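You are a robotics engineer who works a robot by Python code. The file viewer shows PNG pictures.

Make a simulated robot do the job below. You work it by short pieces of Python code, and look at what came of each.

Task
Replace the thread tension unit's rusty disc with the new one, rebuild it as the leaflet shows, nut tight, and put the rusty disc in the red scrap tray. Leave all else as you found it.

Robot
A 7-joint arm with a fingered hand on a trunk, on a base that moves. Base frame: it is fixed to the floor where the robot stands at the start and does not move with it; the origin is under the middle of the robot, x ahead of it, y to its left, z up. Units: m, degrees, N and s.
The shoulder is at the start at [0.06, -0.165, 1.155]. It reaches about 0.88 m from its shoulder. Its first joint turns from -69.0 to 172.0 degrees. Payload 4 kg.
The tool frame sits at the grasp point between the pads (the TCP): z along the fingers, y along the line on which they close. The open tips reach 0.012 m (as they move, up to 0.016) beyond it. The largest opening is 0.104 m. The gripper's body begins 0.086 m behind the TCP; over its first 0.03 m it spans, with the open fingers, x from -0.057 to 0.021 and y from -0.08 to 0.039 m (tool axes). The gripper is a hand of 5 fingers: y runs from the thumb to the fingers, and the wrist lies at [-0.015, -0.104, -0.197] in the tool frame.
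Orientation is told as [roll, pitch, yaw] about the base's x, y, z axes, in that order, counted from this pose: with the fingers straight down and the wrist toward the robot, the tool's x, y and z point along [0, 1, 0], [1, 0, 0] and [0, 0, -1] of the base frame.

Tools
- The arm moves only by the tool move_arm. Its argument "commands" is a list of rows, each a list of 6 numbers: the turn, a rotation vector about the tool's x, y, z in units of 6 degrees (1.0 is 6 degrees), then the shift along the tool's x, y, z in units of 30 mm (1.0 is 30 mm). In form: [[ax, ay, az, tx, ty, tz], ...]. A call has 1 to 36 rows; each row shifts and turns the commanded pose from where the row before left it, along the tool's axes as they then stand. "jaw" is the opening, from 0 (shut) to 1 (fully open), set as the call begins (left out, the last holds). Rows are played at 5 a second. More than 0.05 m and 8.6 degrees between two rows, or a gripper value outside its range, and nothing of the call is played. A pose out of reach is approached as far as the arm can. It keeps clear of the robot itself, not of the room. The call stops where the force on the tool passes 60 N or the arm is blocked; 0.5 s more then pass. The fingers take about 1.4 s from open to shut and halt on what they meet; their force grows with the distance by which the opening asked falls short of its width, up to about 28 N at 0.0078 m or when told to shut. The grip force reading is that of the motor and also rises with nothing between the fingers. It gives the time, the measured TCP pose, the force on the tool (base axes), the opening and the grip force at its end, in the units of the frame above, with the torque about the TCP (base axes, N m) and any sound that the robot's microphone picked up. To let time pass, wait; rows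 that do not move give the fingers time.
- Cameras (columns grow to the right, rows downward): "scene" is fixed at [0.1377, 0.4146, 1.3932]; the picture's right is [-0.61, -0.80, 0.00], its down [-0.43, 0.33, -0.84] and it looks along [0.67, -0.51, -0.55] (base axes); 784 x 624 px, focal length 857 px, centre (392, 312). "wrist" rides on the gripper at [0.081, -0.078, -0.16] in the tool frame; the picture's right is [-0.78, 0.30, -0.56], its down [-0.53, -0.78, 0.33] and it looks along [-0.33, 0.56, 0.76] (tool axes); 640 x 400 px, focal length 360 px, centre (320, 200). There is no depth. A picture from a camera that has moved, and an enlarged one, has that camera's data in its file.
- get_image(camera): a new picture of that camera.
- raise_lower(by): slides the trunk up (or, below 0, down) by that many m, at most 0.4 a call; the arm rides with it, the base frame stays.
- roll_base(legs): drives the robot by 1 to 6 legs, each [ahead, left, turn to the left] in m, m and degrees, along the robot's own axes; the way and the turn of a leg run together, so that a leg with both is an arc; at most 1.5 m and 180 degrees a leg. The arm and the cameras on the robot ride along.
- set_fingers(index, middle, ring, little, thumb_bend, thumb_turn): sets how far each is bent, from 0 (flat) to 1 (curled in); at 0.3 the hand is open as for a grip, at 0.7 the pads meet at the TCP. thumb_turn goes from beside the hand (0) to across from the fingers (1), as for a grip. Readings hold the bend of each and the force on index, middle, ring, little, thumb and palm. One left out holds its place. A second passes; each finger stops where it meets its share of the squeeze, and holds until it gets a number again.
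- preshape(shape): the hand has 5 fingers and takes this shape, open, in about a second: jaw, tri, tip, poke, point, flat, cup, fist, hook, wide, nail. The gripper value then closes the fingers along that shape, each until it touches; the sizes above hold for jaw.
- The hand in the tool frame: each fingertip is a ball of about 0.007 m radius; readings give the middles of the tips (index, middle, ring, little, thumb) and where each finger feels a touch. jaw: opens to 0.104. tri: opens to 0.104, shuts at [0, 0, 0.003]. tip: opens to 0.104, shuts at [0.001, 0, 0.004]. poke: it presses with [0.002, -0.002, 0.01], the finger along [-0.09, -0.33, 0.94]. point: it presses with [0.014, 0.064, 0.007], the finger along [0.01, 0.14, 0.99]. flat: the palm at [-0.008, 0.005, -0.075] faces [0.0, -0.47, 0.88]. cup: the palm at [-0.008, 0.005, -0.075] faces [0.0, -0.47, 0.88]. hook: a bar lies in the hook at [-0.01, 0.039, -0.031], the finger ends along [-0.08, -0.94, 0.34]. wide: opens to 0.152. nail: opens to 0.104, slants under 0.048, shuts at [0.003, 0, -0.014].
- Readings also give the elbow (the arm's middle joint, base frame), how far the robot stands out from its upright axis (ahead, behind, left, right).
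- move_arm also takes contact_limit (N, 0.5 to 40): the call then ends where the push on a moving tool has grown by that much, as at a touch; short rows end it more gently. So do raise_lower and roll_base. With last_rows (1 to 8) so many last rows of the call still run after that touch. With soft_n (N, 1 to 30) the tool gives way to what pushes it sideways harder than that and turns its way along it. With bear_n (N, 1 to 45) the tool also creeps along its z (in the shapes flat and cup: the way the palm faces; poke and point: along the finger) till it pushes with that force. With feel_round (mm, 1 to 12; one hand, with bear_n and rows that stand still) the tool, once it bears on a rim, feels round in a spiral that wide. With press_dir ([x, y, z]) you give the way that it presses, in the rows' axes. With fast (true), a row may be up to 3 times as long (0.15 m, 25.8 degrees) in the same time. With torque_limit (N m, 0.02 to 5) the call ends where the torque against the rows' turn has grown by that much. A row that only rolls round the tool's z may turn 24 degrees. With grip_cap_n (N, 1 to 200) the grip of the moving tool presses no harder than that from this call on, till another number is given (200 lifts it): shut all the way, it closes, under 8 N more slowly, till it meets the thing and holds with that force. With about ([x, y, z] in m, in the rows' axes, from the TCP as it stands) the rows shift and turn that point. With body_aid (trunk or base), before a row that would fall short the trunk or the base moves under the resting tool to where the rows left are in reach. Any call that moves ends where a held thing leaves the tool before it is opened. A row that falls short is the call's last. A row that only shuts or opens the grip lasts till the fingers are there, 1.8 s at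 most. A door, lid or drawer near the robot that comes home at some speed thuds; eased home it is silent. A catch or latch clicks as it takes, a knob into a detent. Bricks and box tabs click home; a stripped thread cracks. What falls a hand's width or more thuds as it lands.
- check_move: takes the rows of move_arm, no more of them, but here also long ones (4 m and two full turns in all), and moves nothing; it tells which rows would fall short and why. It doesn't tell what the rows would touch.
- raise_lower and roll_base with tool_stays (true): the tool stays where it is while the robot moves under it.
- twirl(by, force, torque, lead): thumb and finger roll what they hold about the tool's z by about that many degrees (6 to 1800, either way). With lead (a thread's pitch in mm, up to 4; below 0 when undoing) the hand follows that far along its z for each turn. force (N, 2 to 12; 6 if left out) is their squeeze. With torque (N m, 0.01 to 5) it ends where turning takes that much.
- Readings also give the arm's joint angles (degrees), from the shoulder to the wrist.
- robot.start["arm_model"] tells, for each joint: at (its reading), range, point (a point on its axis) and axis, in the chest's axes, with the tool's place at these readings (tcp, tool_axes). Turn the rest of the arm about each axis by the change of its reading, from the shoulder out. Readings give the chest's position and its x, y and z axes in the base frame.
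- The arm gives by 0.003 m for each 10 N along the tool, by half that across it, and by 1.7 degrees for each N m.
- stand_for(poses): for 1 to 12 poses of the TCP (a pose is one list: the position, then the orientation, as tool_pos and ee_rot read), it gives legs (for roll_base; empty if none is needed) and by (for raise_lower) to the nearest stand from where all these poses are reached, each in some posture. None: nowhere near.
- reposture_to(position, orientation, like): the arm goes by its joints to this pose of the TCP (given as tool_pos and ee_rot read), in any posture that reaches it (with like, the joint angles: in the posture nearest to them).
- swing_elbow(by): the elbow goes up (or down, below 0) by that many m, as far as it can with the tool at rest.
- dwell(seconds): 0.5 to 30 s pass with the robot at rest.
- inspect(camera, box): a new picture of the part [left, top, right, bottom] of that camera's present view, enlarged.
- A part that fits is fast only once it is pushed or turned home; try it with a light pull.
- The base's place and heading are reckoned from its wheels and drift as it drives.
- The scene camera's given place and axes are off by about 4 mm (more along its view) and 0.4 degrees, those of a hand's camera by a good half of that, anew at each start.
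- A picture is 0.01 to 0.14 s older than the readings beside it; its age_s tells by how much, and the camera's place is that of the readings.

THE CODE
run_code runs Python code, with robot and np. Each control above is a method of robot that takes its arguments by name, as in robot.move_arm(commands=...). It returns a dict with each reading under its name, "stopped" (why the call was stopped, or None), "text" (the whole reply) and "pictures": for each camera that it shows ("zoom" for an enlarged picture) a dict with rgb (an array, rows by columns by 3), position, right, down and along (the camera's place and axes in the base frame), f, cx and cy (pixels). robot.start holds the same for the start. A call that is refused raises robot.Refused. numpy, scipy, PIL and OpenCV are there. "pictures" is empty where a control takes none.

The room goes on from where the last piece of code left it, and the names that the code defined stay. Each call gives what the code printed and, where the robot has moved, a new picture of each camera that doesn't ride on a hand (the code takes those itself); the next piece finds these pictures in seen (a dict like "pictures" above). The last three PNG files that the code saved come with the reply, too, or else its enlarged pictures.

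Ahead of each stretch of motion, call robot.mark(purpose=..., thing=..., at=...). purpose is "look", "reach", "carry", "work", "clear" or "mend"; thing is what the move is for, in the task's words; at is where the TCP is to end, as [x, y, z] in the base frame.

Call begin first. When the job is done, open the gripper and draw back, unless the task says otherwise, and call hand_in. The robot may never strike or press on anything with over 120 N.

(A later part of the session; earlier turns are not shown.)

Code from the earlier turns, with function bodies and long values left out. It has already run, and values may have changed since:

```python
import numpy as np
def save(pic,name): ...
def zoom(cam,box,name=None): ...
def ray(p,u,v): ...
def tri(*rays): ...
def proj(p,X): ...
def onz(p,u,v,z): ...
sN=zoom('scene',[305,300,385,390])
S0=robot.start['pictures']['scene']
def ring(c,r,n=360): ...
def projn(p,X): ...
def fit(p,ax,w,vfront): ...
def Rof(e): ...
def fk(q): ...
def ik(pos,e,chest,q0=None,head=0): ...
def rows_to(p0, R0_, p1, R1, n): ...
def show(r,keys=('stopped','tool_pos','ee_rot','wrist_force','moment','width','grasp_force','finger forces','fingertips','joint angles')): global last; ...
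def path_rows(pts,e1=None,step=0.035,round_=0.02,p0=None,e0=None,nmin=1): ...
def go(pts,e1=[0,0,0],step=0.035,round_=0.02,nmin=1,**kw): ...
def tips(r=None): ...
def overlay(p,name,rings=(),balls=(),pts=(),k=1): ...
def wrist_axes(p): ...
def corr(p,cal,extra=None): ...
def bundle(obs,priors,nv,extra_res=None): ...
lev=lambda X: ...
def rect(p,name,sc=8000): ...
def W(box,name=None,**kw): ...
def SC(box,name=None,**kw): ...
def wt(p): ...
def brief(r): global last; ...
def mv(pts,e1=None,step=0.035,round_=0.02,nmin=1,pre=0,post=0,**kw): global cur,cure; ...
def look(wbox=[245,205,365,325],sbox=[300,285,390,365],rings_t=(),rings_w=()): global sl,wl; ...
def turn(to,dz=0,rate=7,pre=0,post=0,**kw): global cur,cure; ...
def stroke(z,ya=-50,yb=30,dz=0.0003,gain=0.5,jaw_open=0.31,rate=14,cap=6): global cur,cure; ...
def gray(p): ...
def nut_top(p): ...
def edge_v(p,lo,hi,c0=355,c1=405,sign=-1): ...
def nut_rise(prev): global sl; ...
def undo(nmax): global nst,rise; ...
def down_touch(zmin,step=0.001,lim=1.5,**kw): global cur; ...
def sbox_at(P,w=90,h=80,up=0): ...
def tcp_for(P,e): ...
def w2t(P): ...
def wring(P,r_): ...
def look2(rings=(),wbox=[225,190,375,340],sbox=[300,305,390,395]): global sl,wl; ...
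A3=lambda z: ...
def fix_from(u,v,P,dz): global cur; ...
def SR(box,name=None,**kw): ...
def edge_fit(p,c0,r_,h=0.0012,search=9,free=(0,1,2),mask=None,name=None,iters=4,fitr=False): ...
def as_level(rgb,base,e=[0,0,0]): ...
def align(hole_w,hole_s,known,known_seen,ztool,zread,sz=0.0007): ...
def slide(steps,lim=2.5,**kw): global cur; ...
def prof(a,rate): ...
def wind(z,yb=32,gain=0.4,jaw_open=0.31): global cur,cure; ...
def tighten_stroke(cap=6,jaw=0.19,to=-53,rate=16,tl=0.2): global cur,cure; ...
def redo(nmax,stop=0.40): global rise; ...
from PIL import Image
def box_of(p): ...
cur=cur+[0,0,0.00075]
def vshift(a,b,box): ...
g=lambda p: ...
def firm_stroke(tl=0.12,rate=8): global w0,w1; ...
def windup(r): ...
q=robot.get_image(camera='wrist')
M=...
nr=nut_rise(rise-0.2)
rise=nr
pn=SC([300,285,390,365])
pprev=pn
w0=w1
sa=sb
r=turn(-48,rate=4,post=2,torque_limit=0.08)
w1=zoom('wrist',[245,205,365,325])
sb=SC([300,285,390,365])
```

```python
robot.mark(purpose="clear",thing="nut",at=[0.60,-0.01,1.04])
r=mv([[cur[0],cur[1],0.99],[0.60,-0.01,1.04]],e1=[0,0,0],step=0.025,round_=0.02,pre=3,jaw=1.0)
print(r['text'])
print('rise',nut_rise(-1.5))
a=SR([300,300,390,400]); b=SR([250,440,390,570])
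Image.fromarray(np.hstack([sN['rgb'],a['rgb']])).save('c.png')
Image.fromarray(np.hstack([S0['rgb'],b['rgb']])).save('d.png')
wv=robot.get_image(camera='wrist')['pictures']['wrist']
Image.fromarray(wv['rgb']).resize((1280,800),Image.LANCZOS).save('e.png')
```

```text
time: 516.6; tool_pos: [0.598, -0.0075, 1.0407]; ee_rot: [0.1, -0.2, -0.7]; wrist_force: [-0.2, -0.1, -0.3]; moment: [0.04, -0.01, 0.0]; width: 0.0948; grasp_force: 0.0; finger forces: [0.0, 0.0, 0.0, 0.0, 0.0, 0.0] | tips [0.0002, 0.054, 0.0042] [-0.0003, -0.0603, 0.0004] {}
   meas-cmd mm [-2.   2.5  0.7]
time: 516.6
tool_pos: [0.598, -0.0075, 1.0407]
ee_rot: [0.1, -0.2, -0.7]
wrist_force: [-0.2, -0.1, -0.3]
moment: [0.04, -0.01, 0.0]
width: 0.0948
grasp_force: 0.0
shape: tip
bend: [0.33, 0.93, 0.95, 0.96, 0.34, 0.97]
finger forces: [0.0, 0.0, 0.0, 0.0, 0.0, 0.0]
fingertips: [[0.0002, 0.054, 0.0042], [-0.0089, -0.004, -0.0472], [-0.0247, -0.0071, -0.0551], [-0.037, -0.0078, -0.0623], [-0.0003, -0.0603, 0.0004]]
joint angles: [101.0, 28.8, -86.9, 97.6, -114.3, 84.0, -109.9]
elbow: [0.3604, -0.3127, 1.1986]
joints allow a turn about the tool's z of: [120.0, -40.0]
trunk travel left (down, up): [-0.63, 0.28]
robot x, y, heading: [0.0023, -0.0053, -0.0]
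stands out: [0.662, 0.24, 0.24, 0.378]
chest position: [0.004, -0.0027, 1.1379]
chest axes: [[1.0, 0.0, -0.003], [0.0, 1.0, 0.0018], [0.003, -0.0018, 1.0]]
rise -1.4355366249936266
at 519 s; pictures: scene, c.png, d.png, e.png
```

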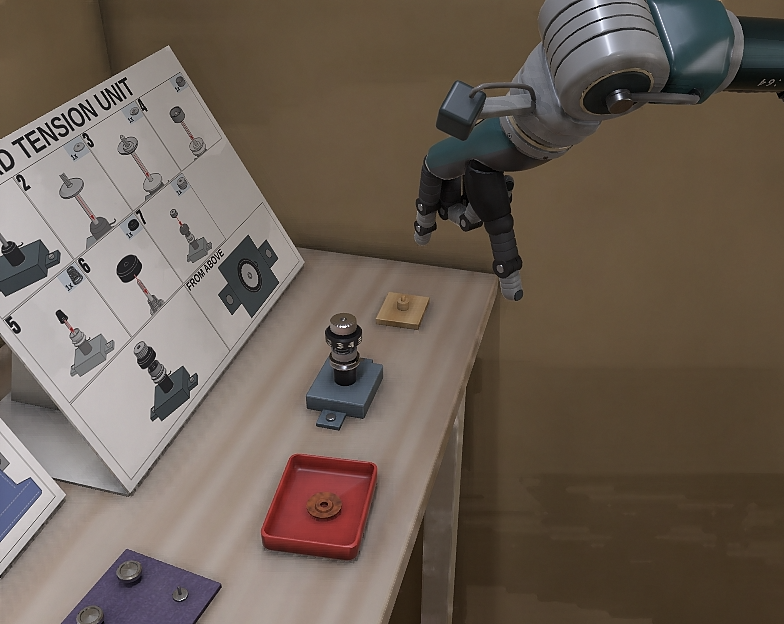

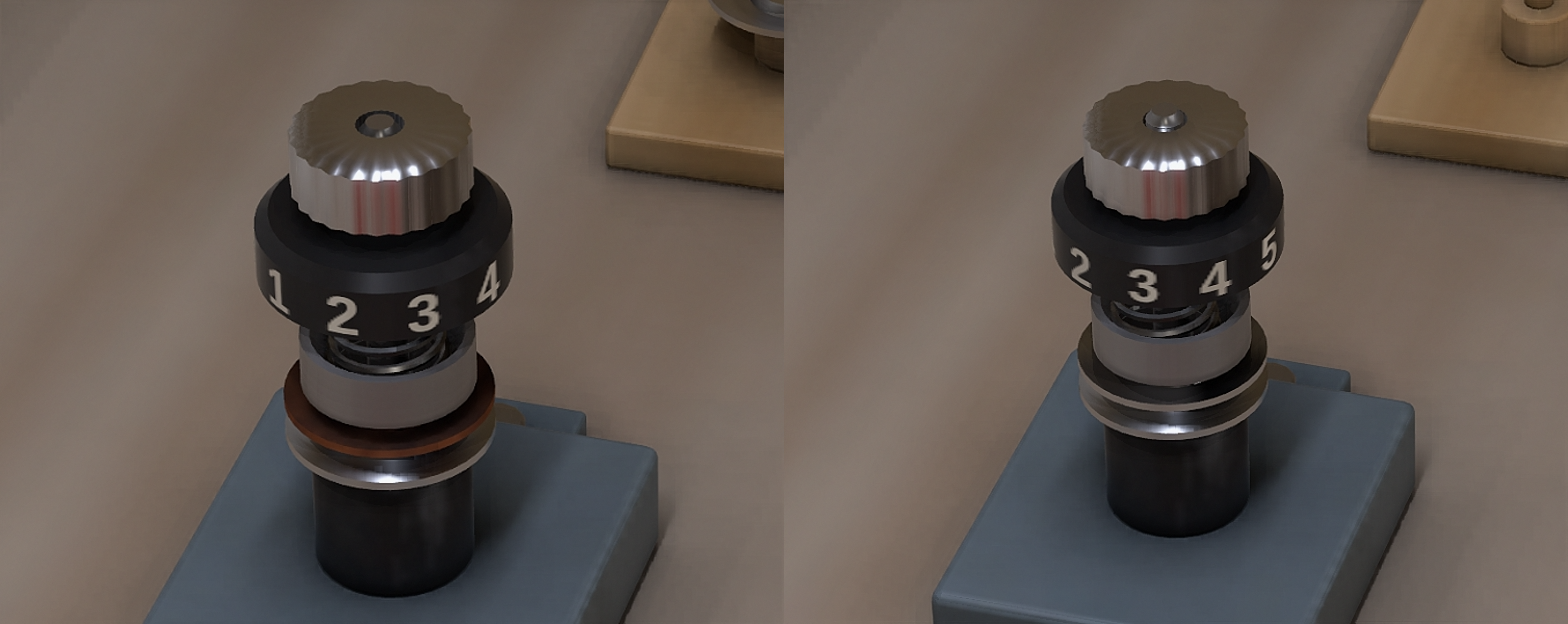

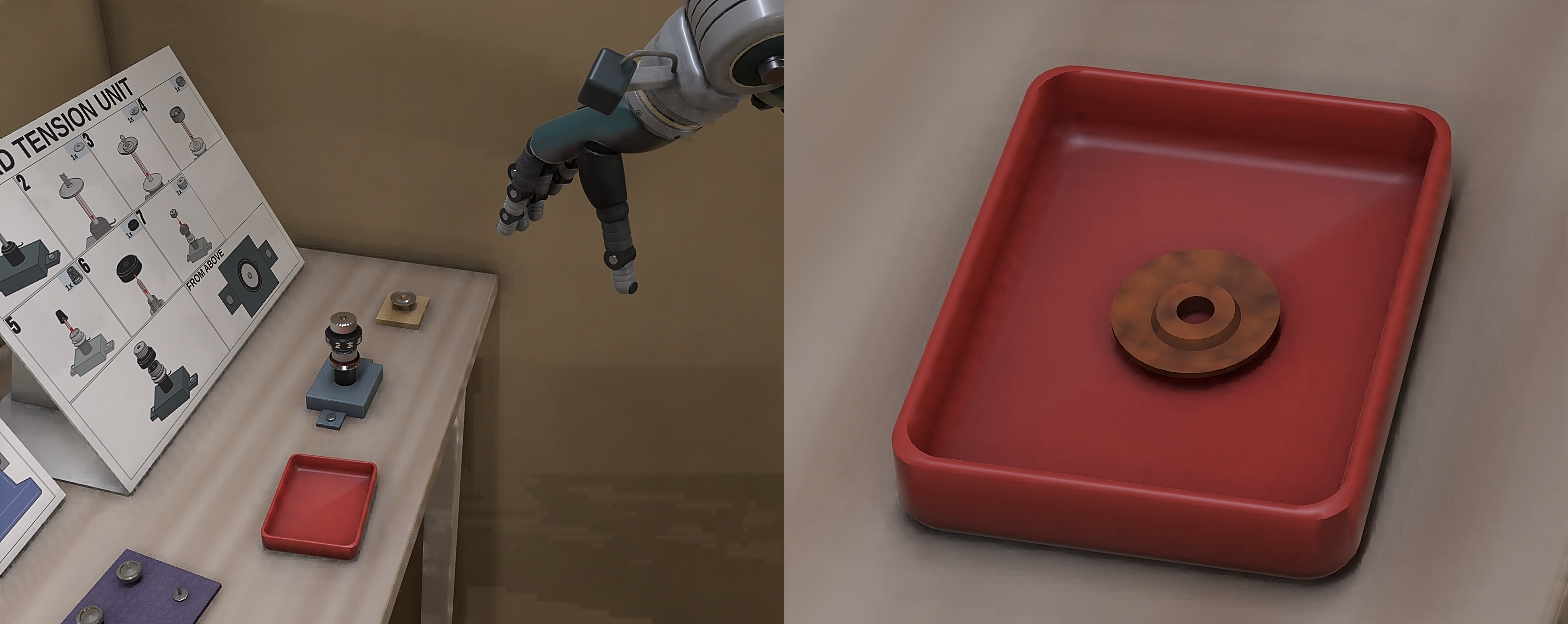

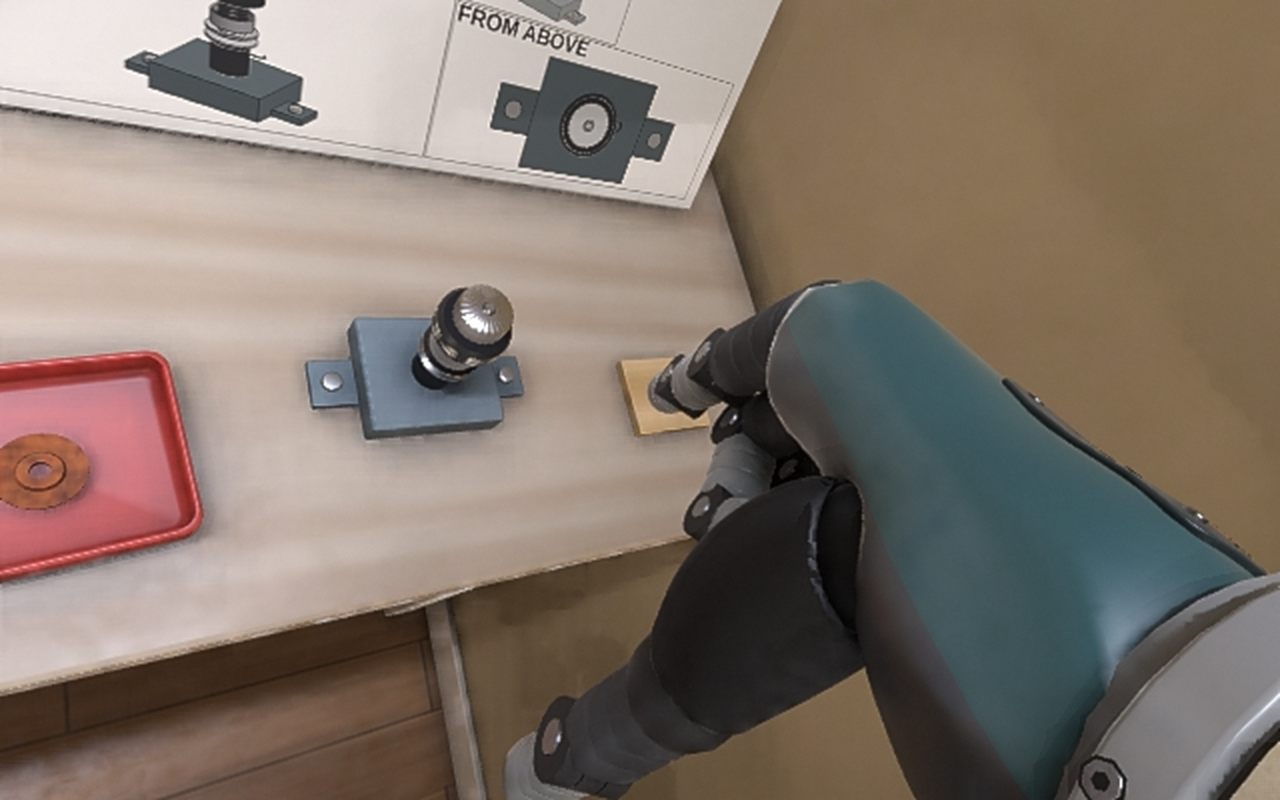

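```python
p1=SC([300,285,390,365]); r1=nut_rise(-1.45)
robot.dwell(seconds=3)
p2=SC([300,285,390,365]); r2=nut_rise(-1.45)
print(r1,r2,'nut',vshift(p1,p2,[285,310,475,395]),'dial',vshift(p1,p2,[305,435,465,500]))
a=zoom('scene',[20,60,230,250]); b=zoom('scene',[0,220,210,410])
Image.fromarray(np.hstack([a['rgb'],b['rgb']])).save('c.png')
u=zoom('wrist',[190,130,280,210]); v=SR([318,335,372,385])
Image.fromarray(u['rgb']).resize((1280,800),Image.LANCZOS).save('d.png')
Image.fromarray(g(v)).save('e.png')
```

```text
-1.4350843402163416 -1.4355708895772417 nut (array([-0., -0.], dtype=float32), 1.0) dial (array([-0.01,  0.  ], dtype=float32), 1.0)
at 527 s; pictures: scene, c.png, d.png, e.png
```

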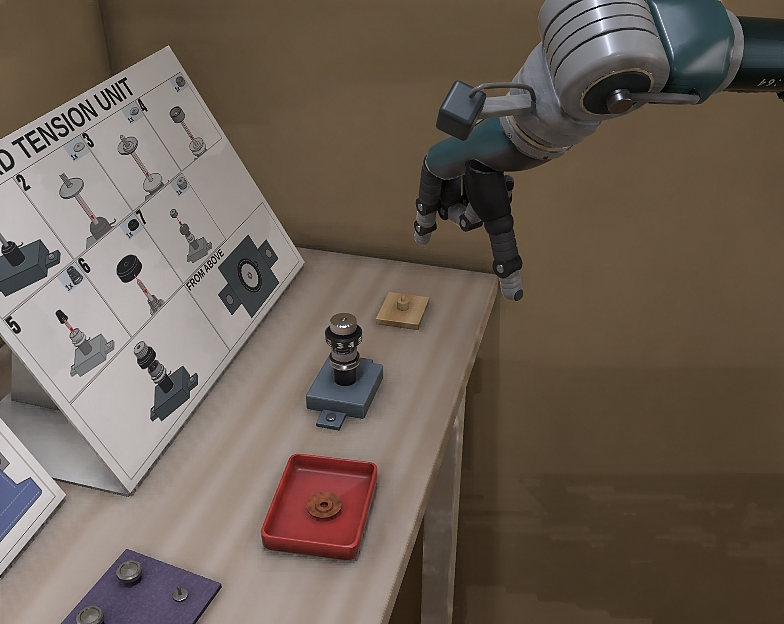

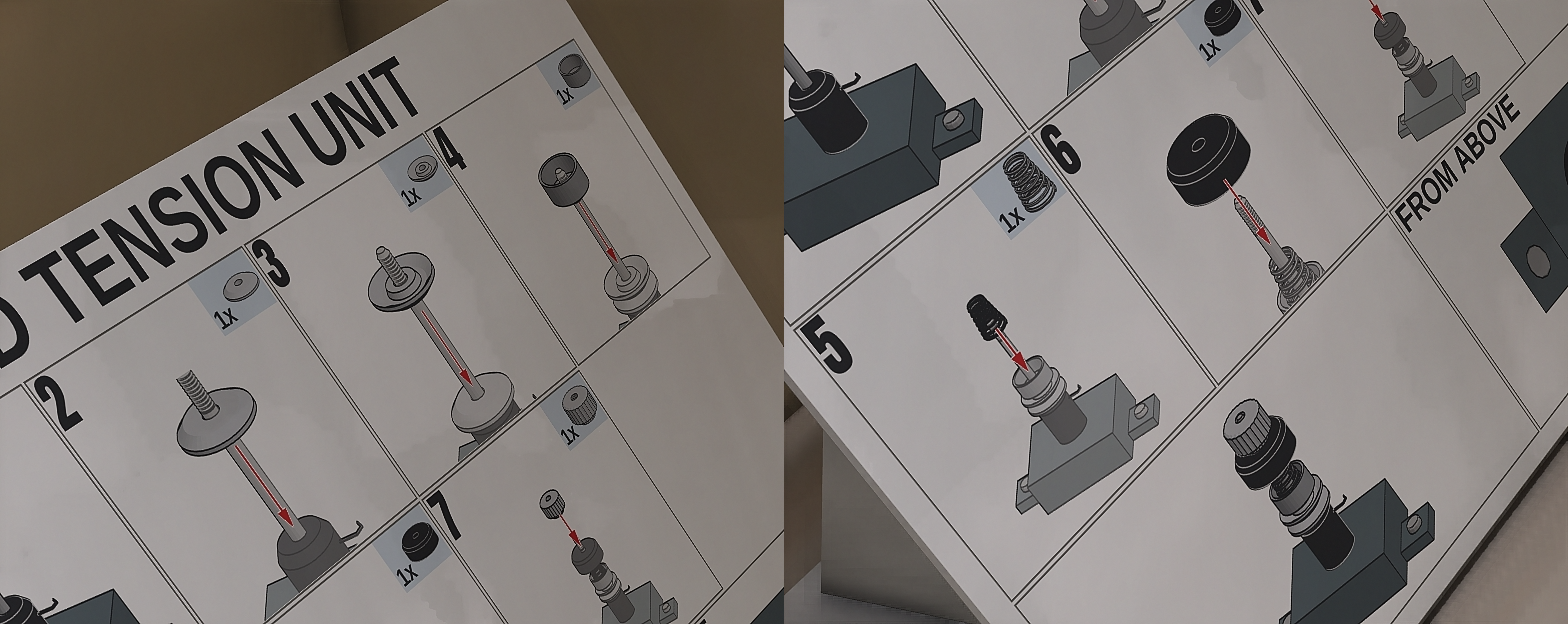

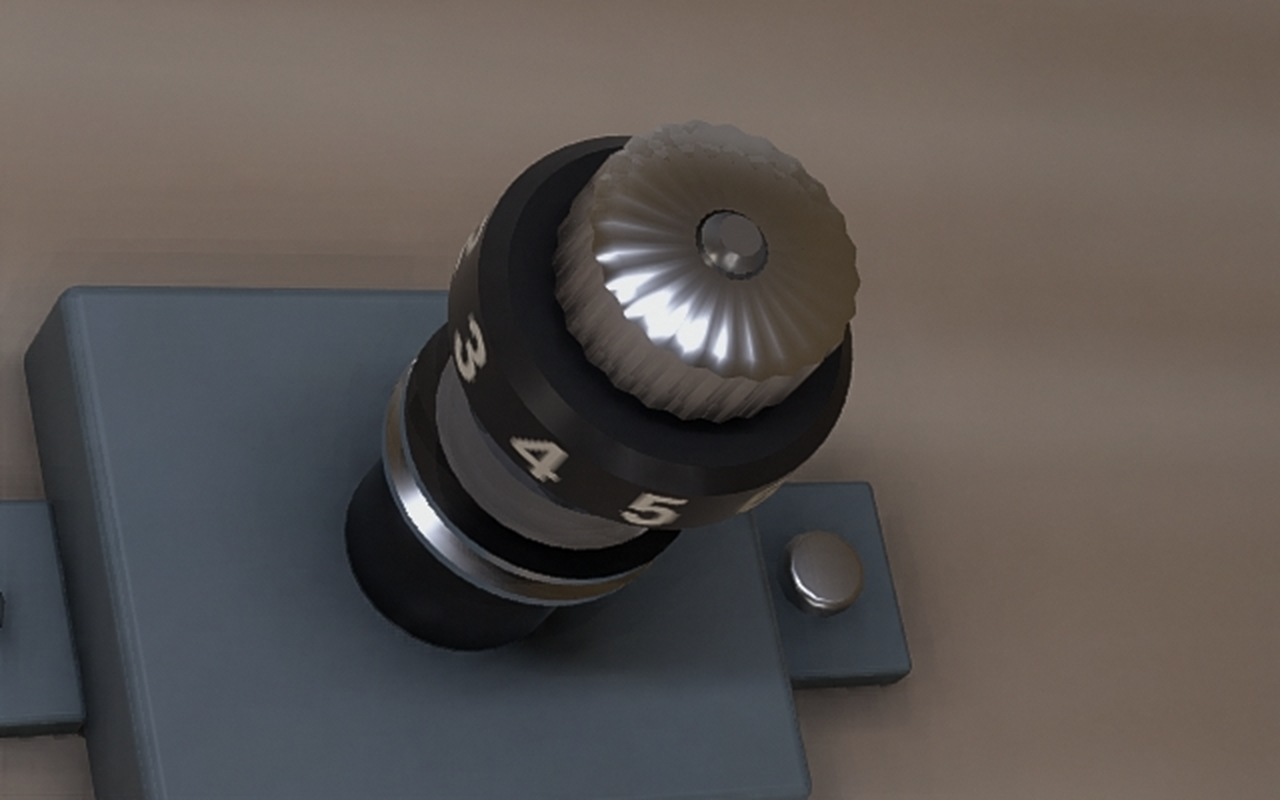

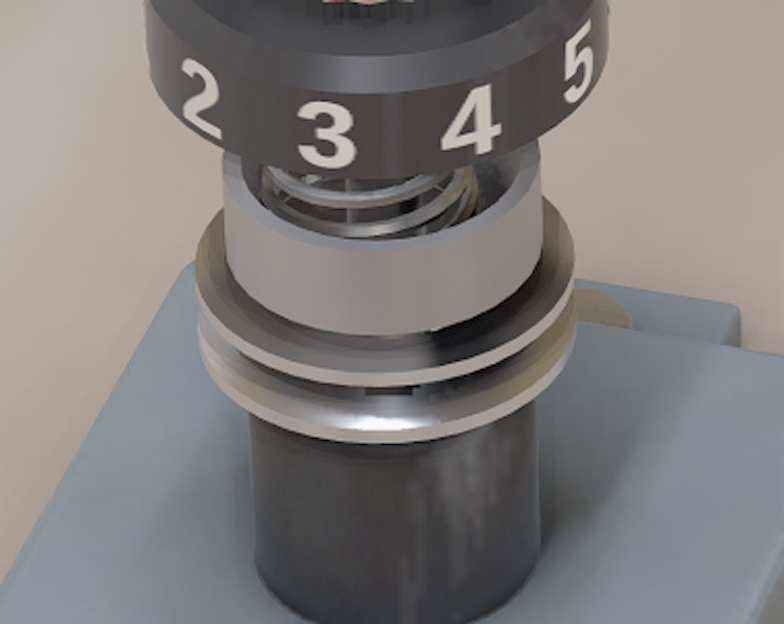

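Request:
hand_in()

```text
Handed in.
```

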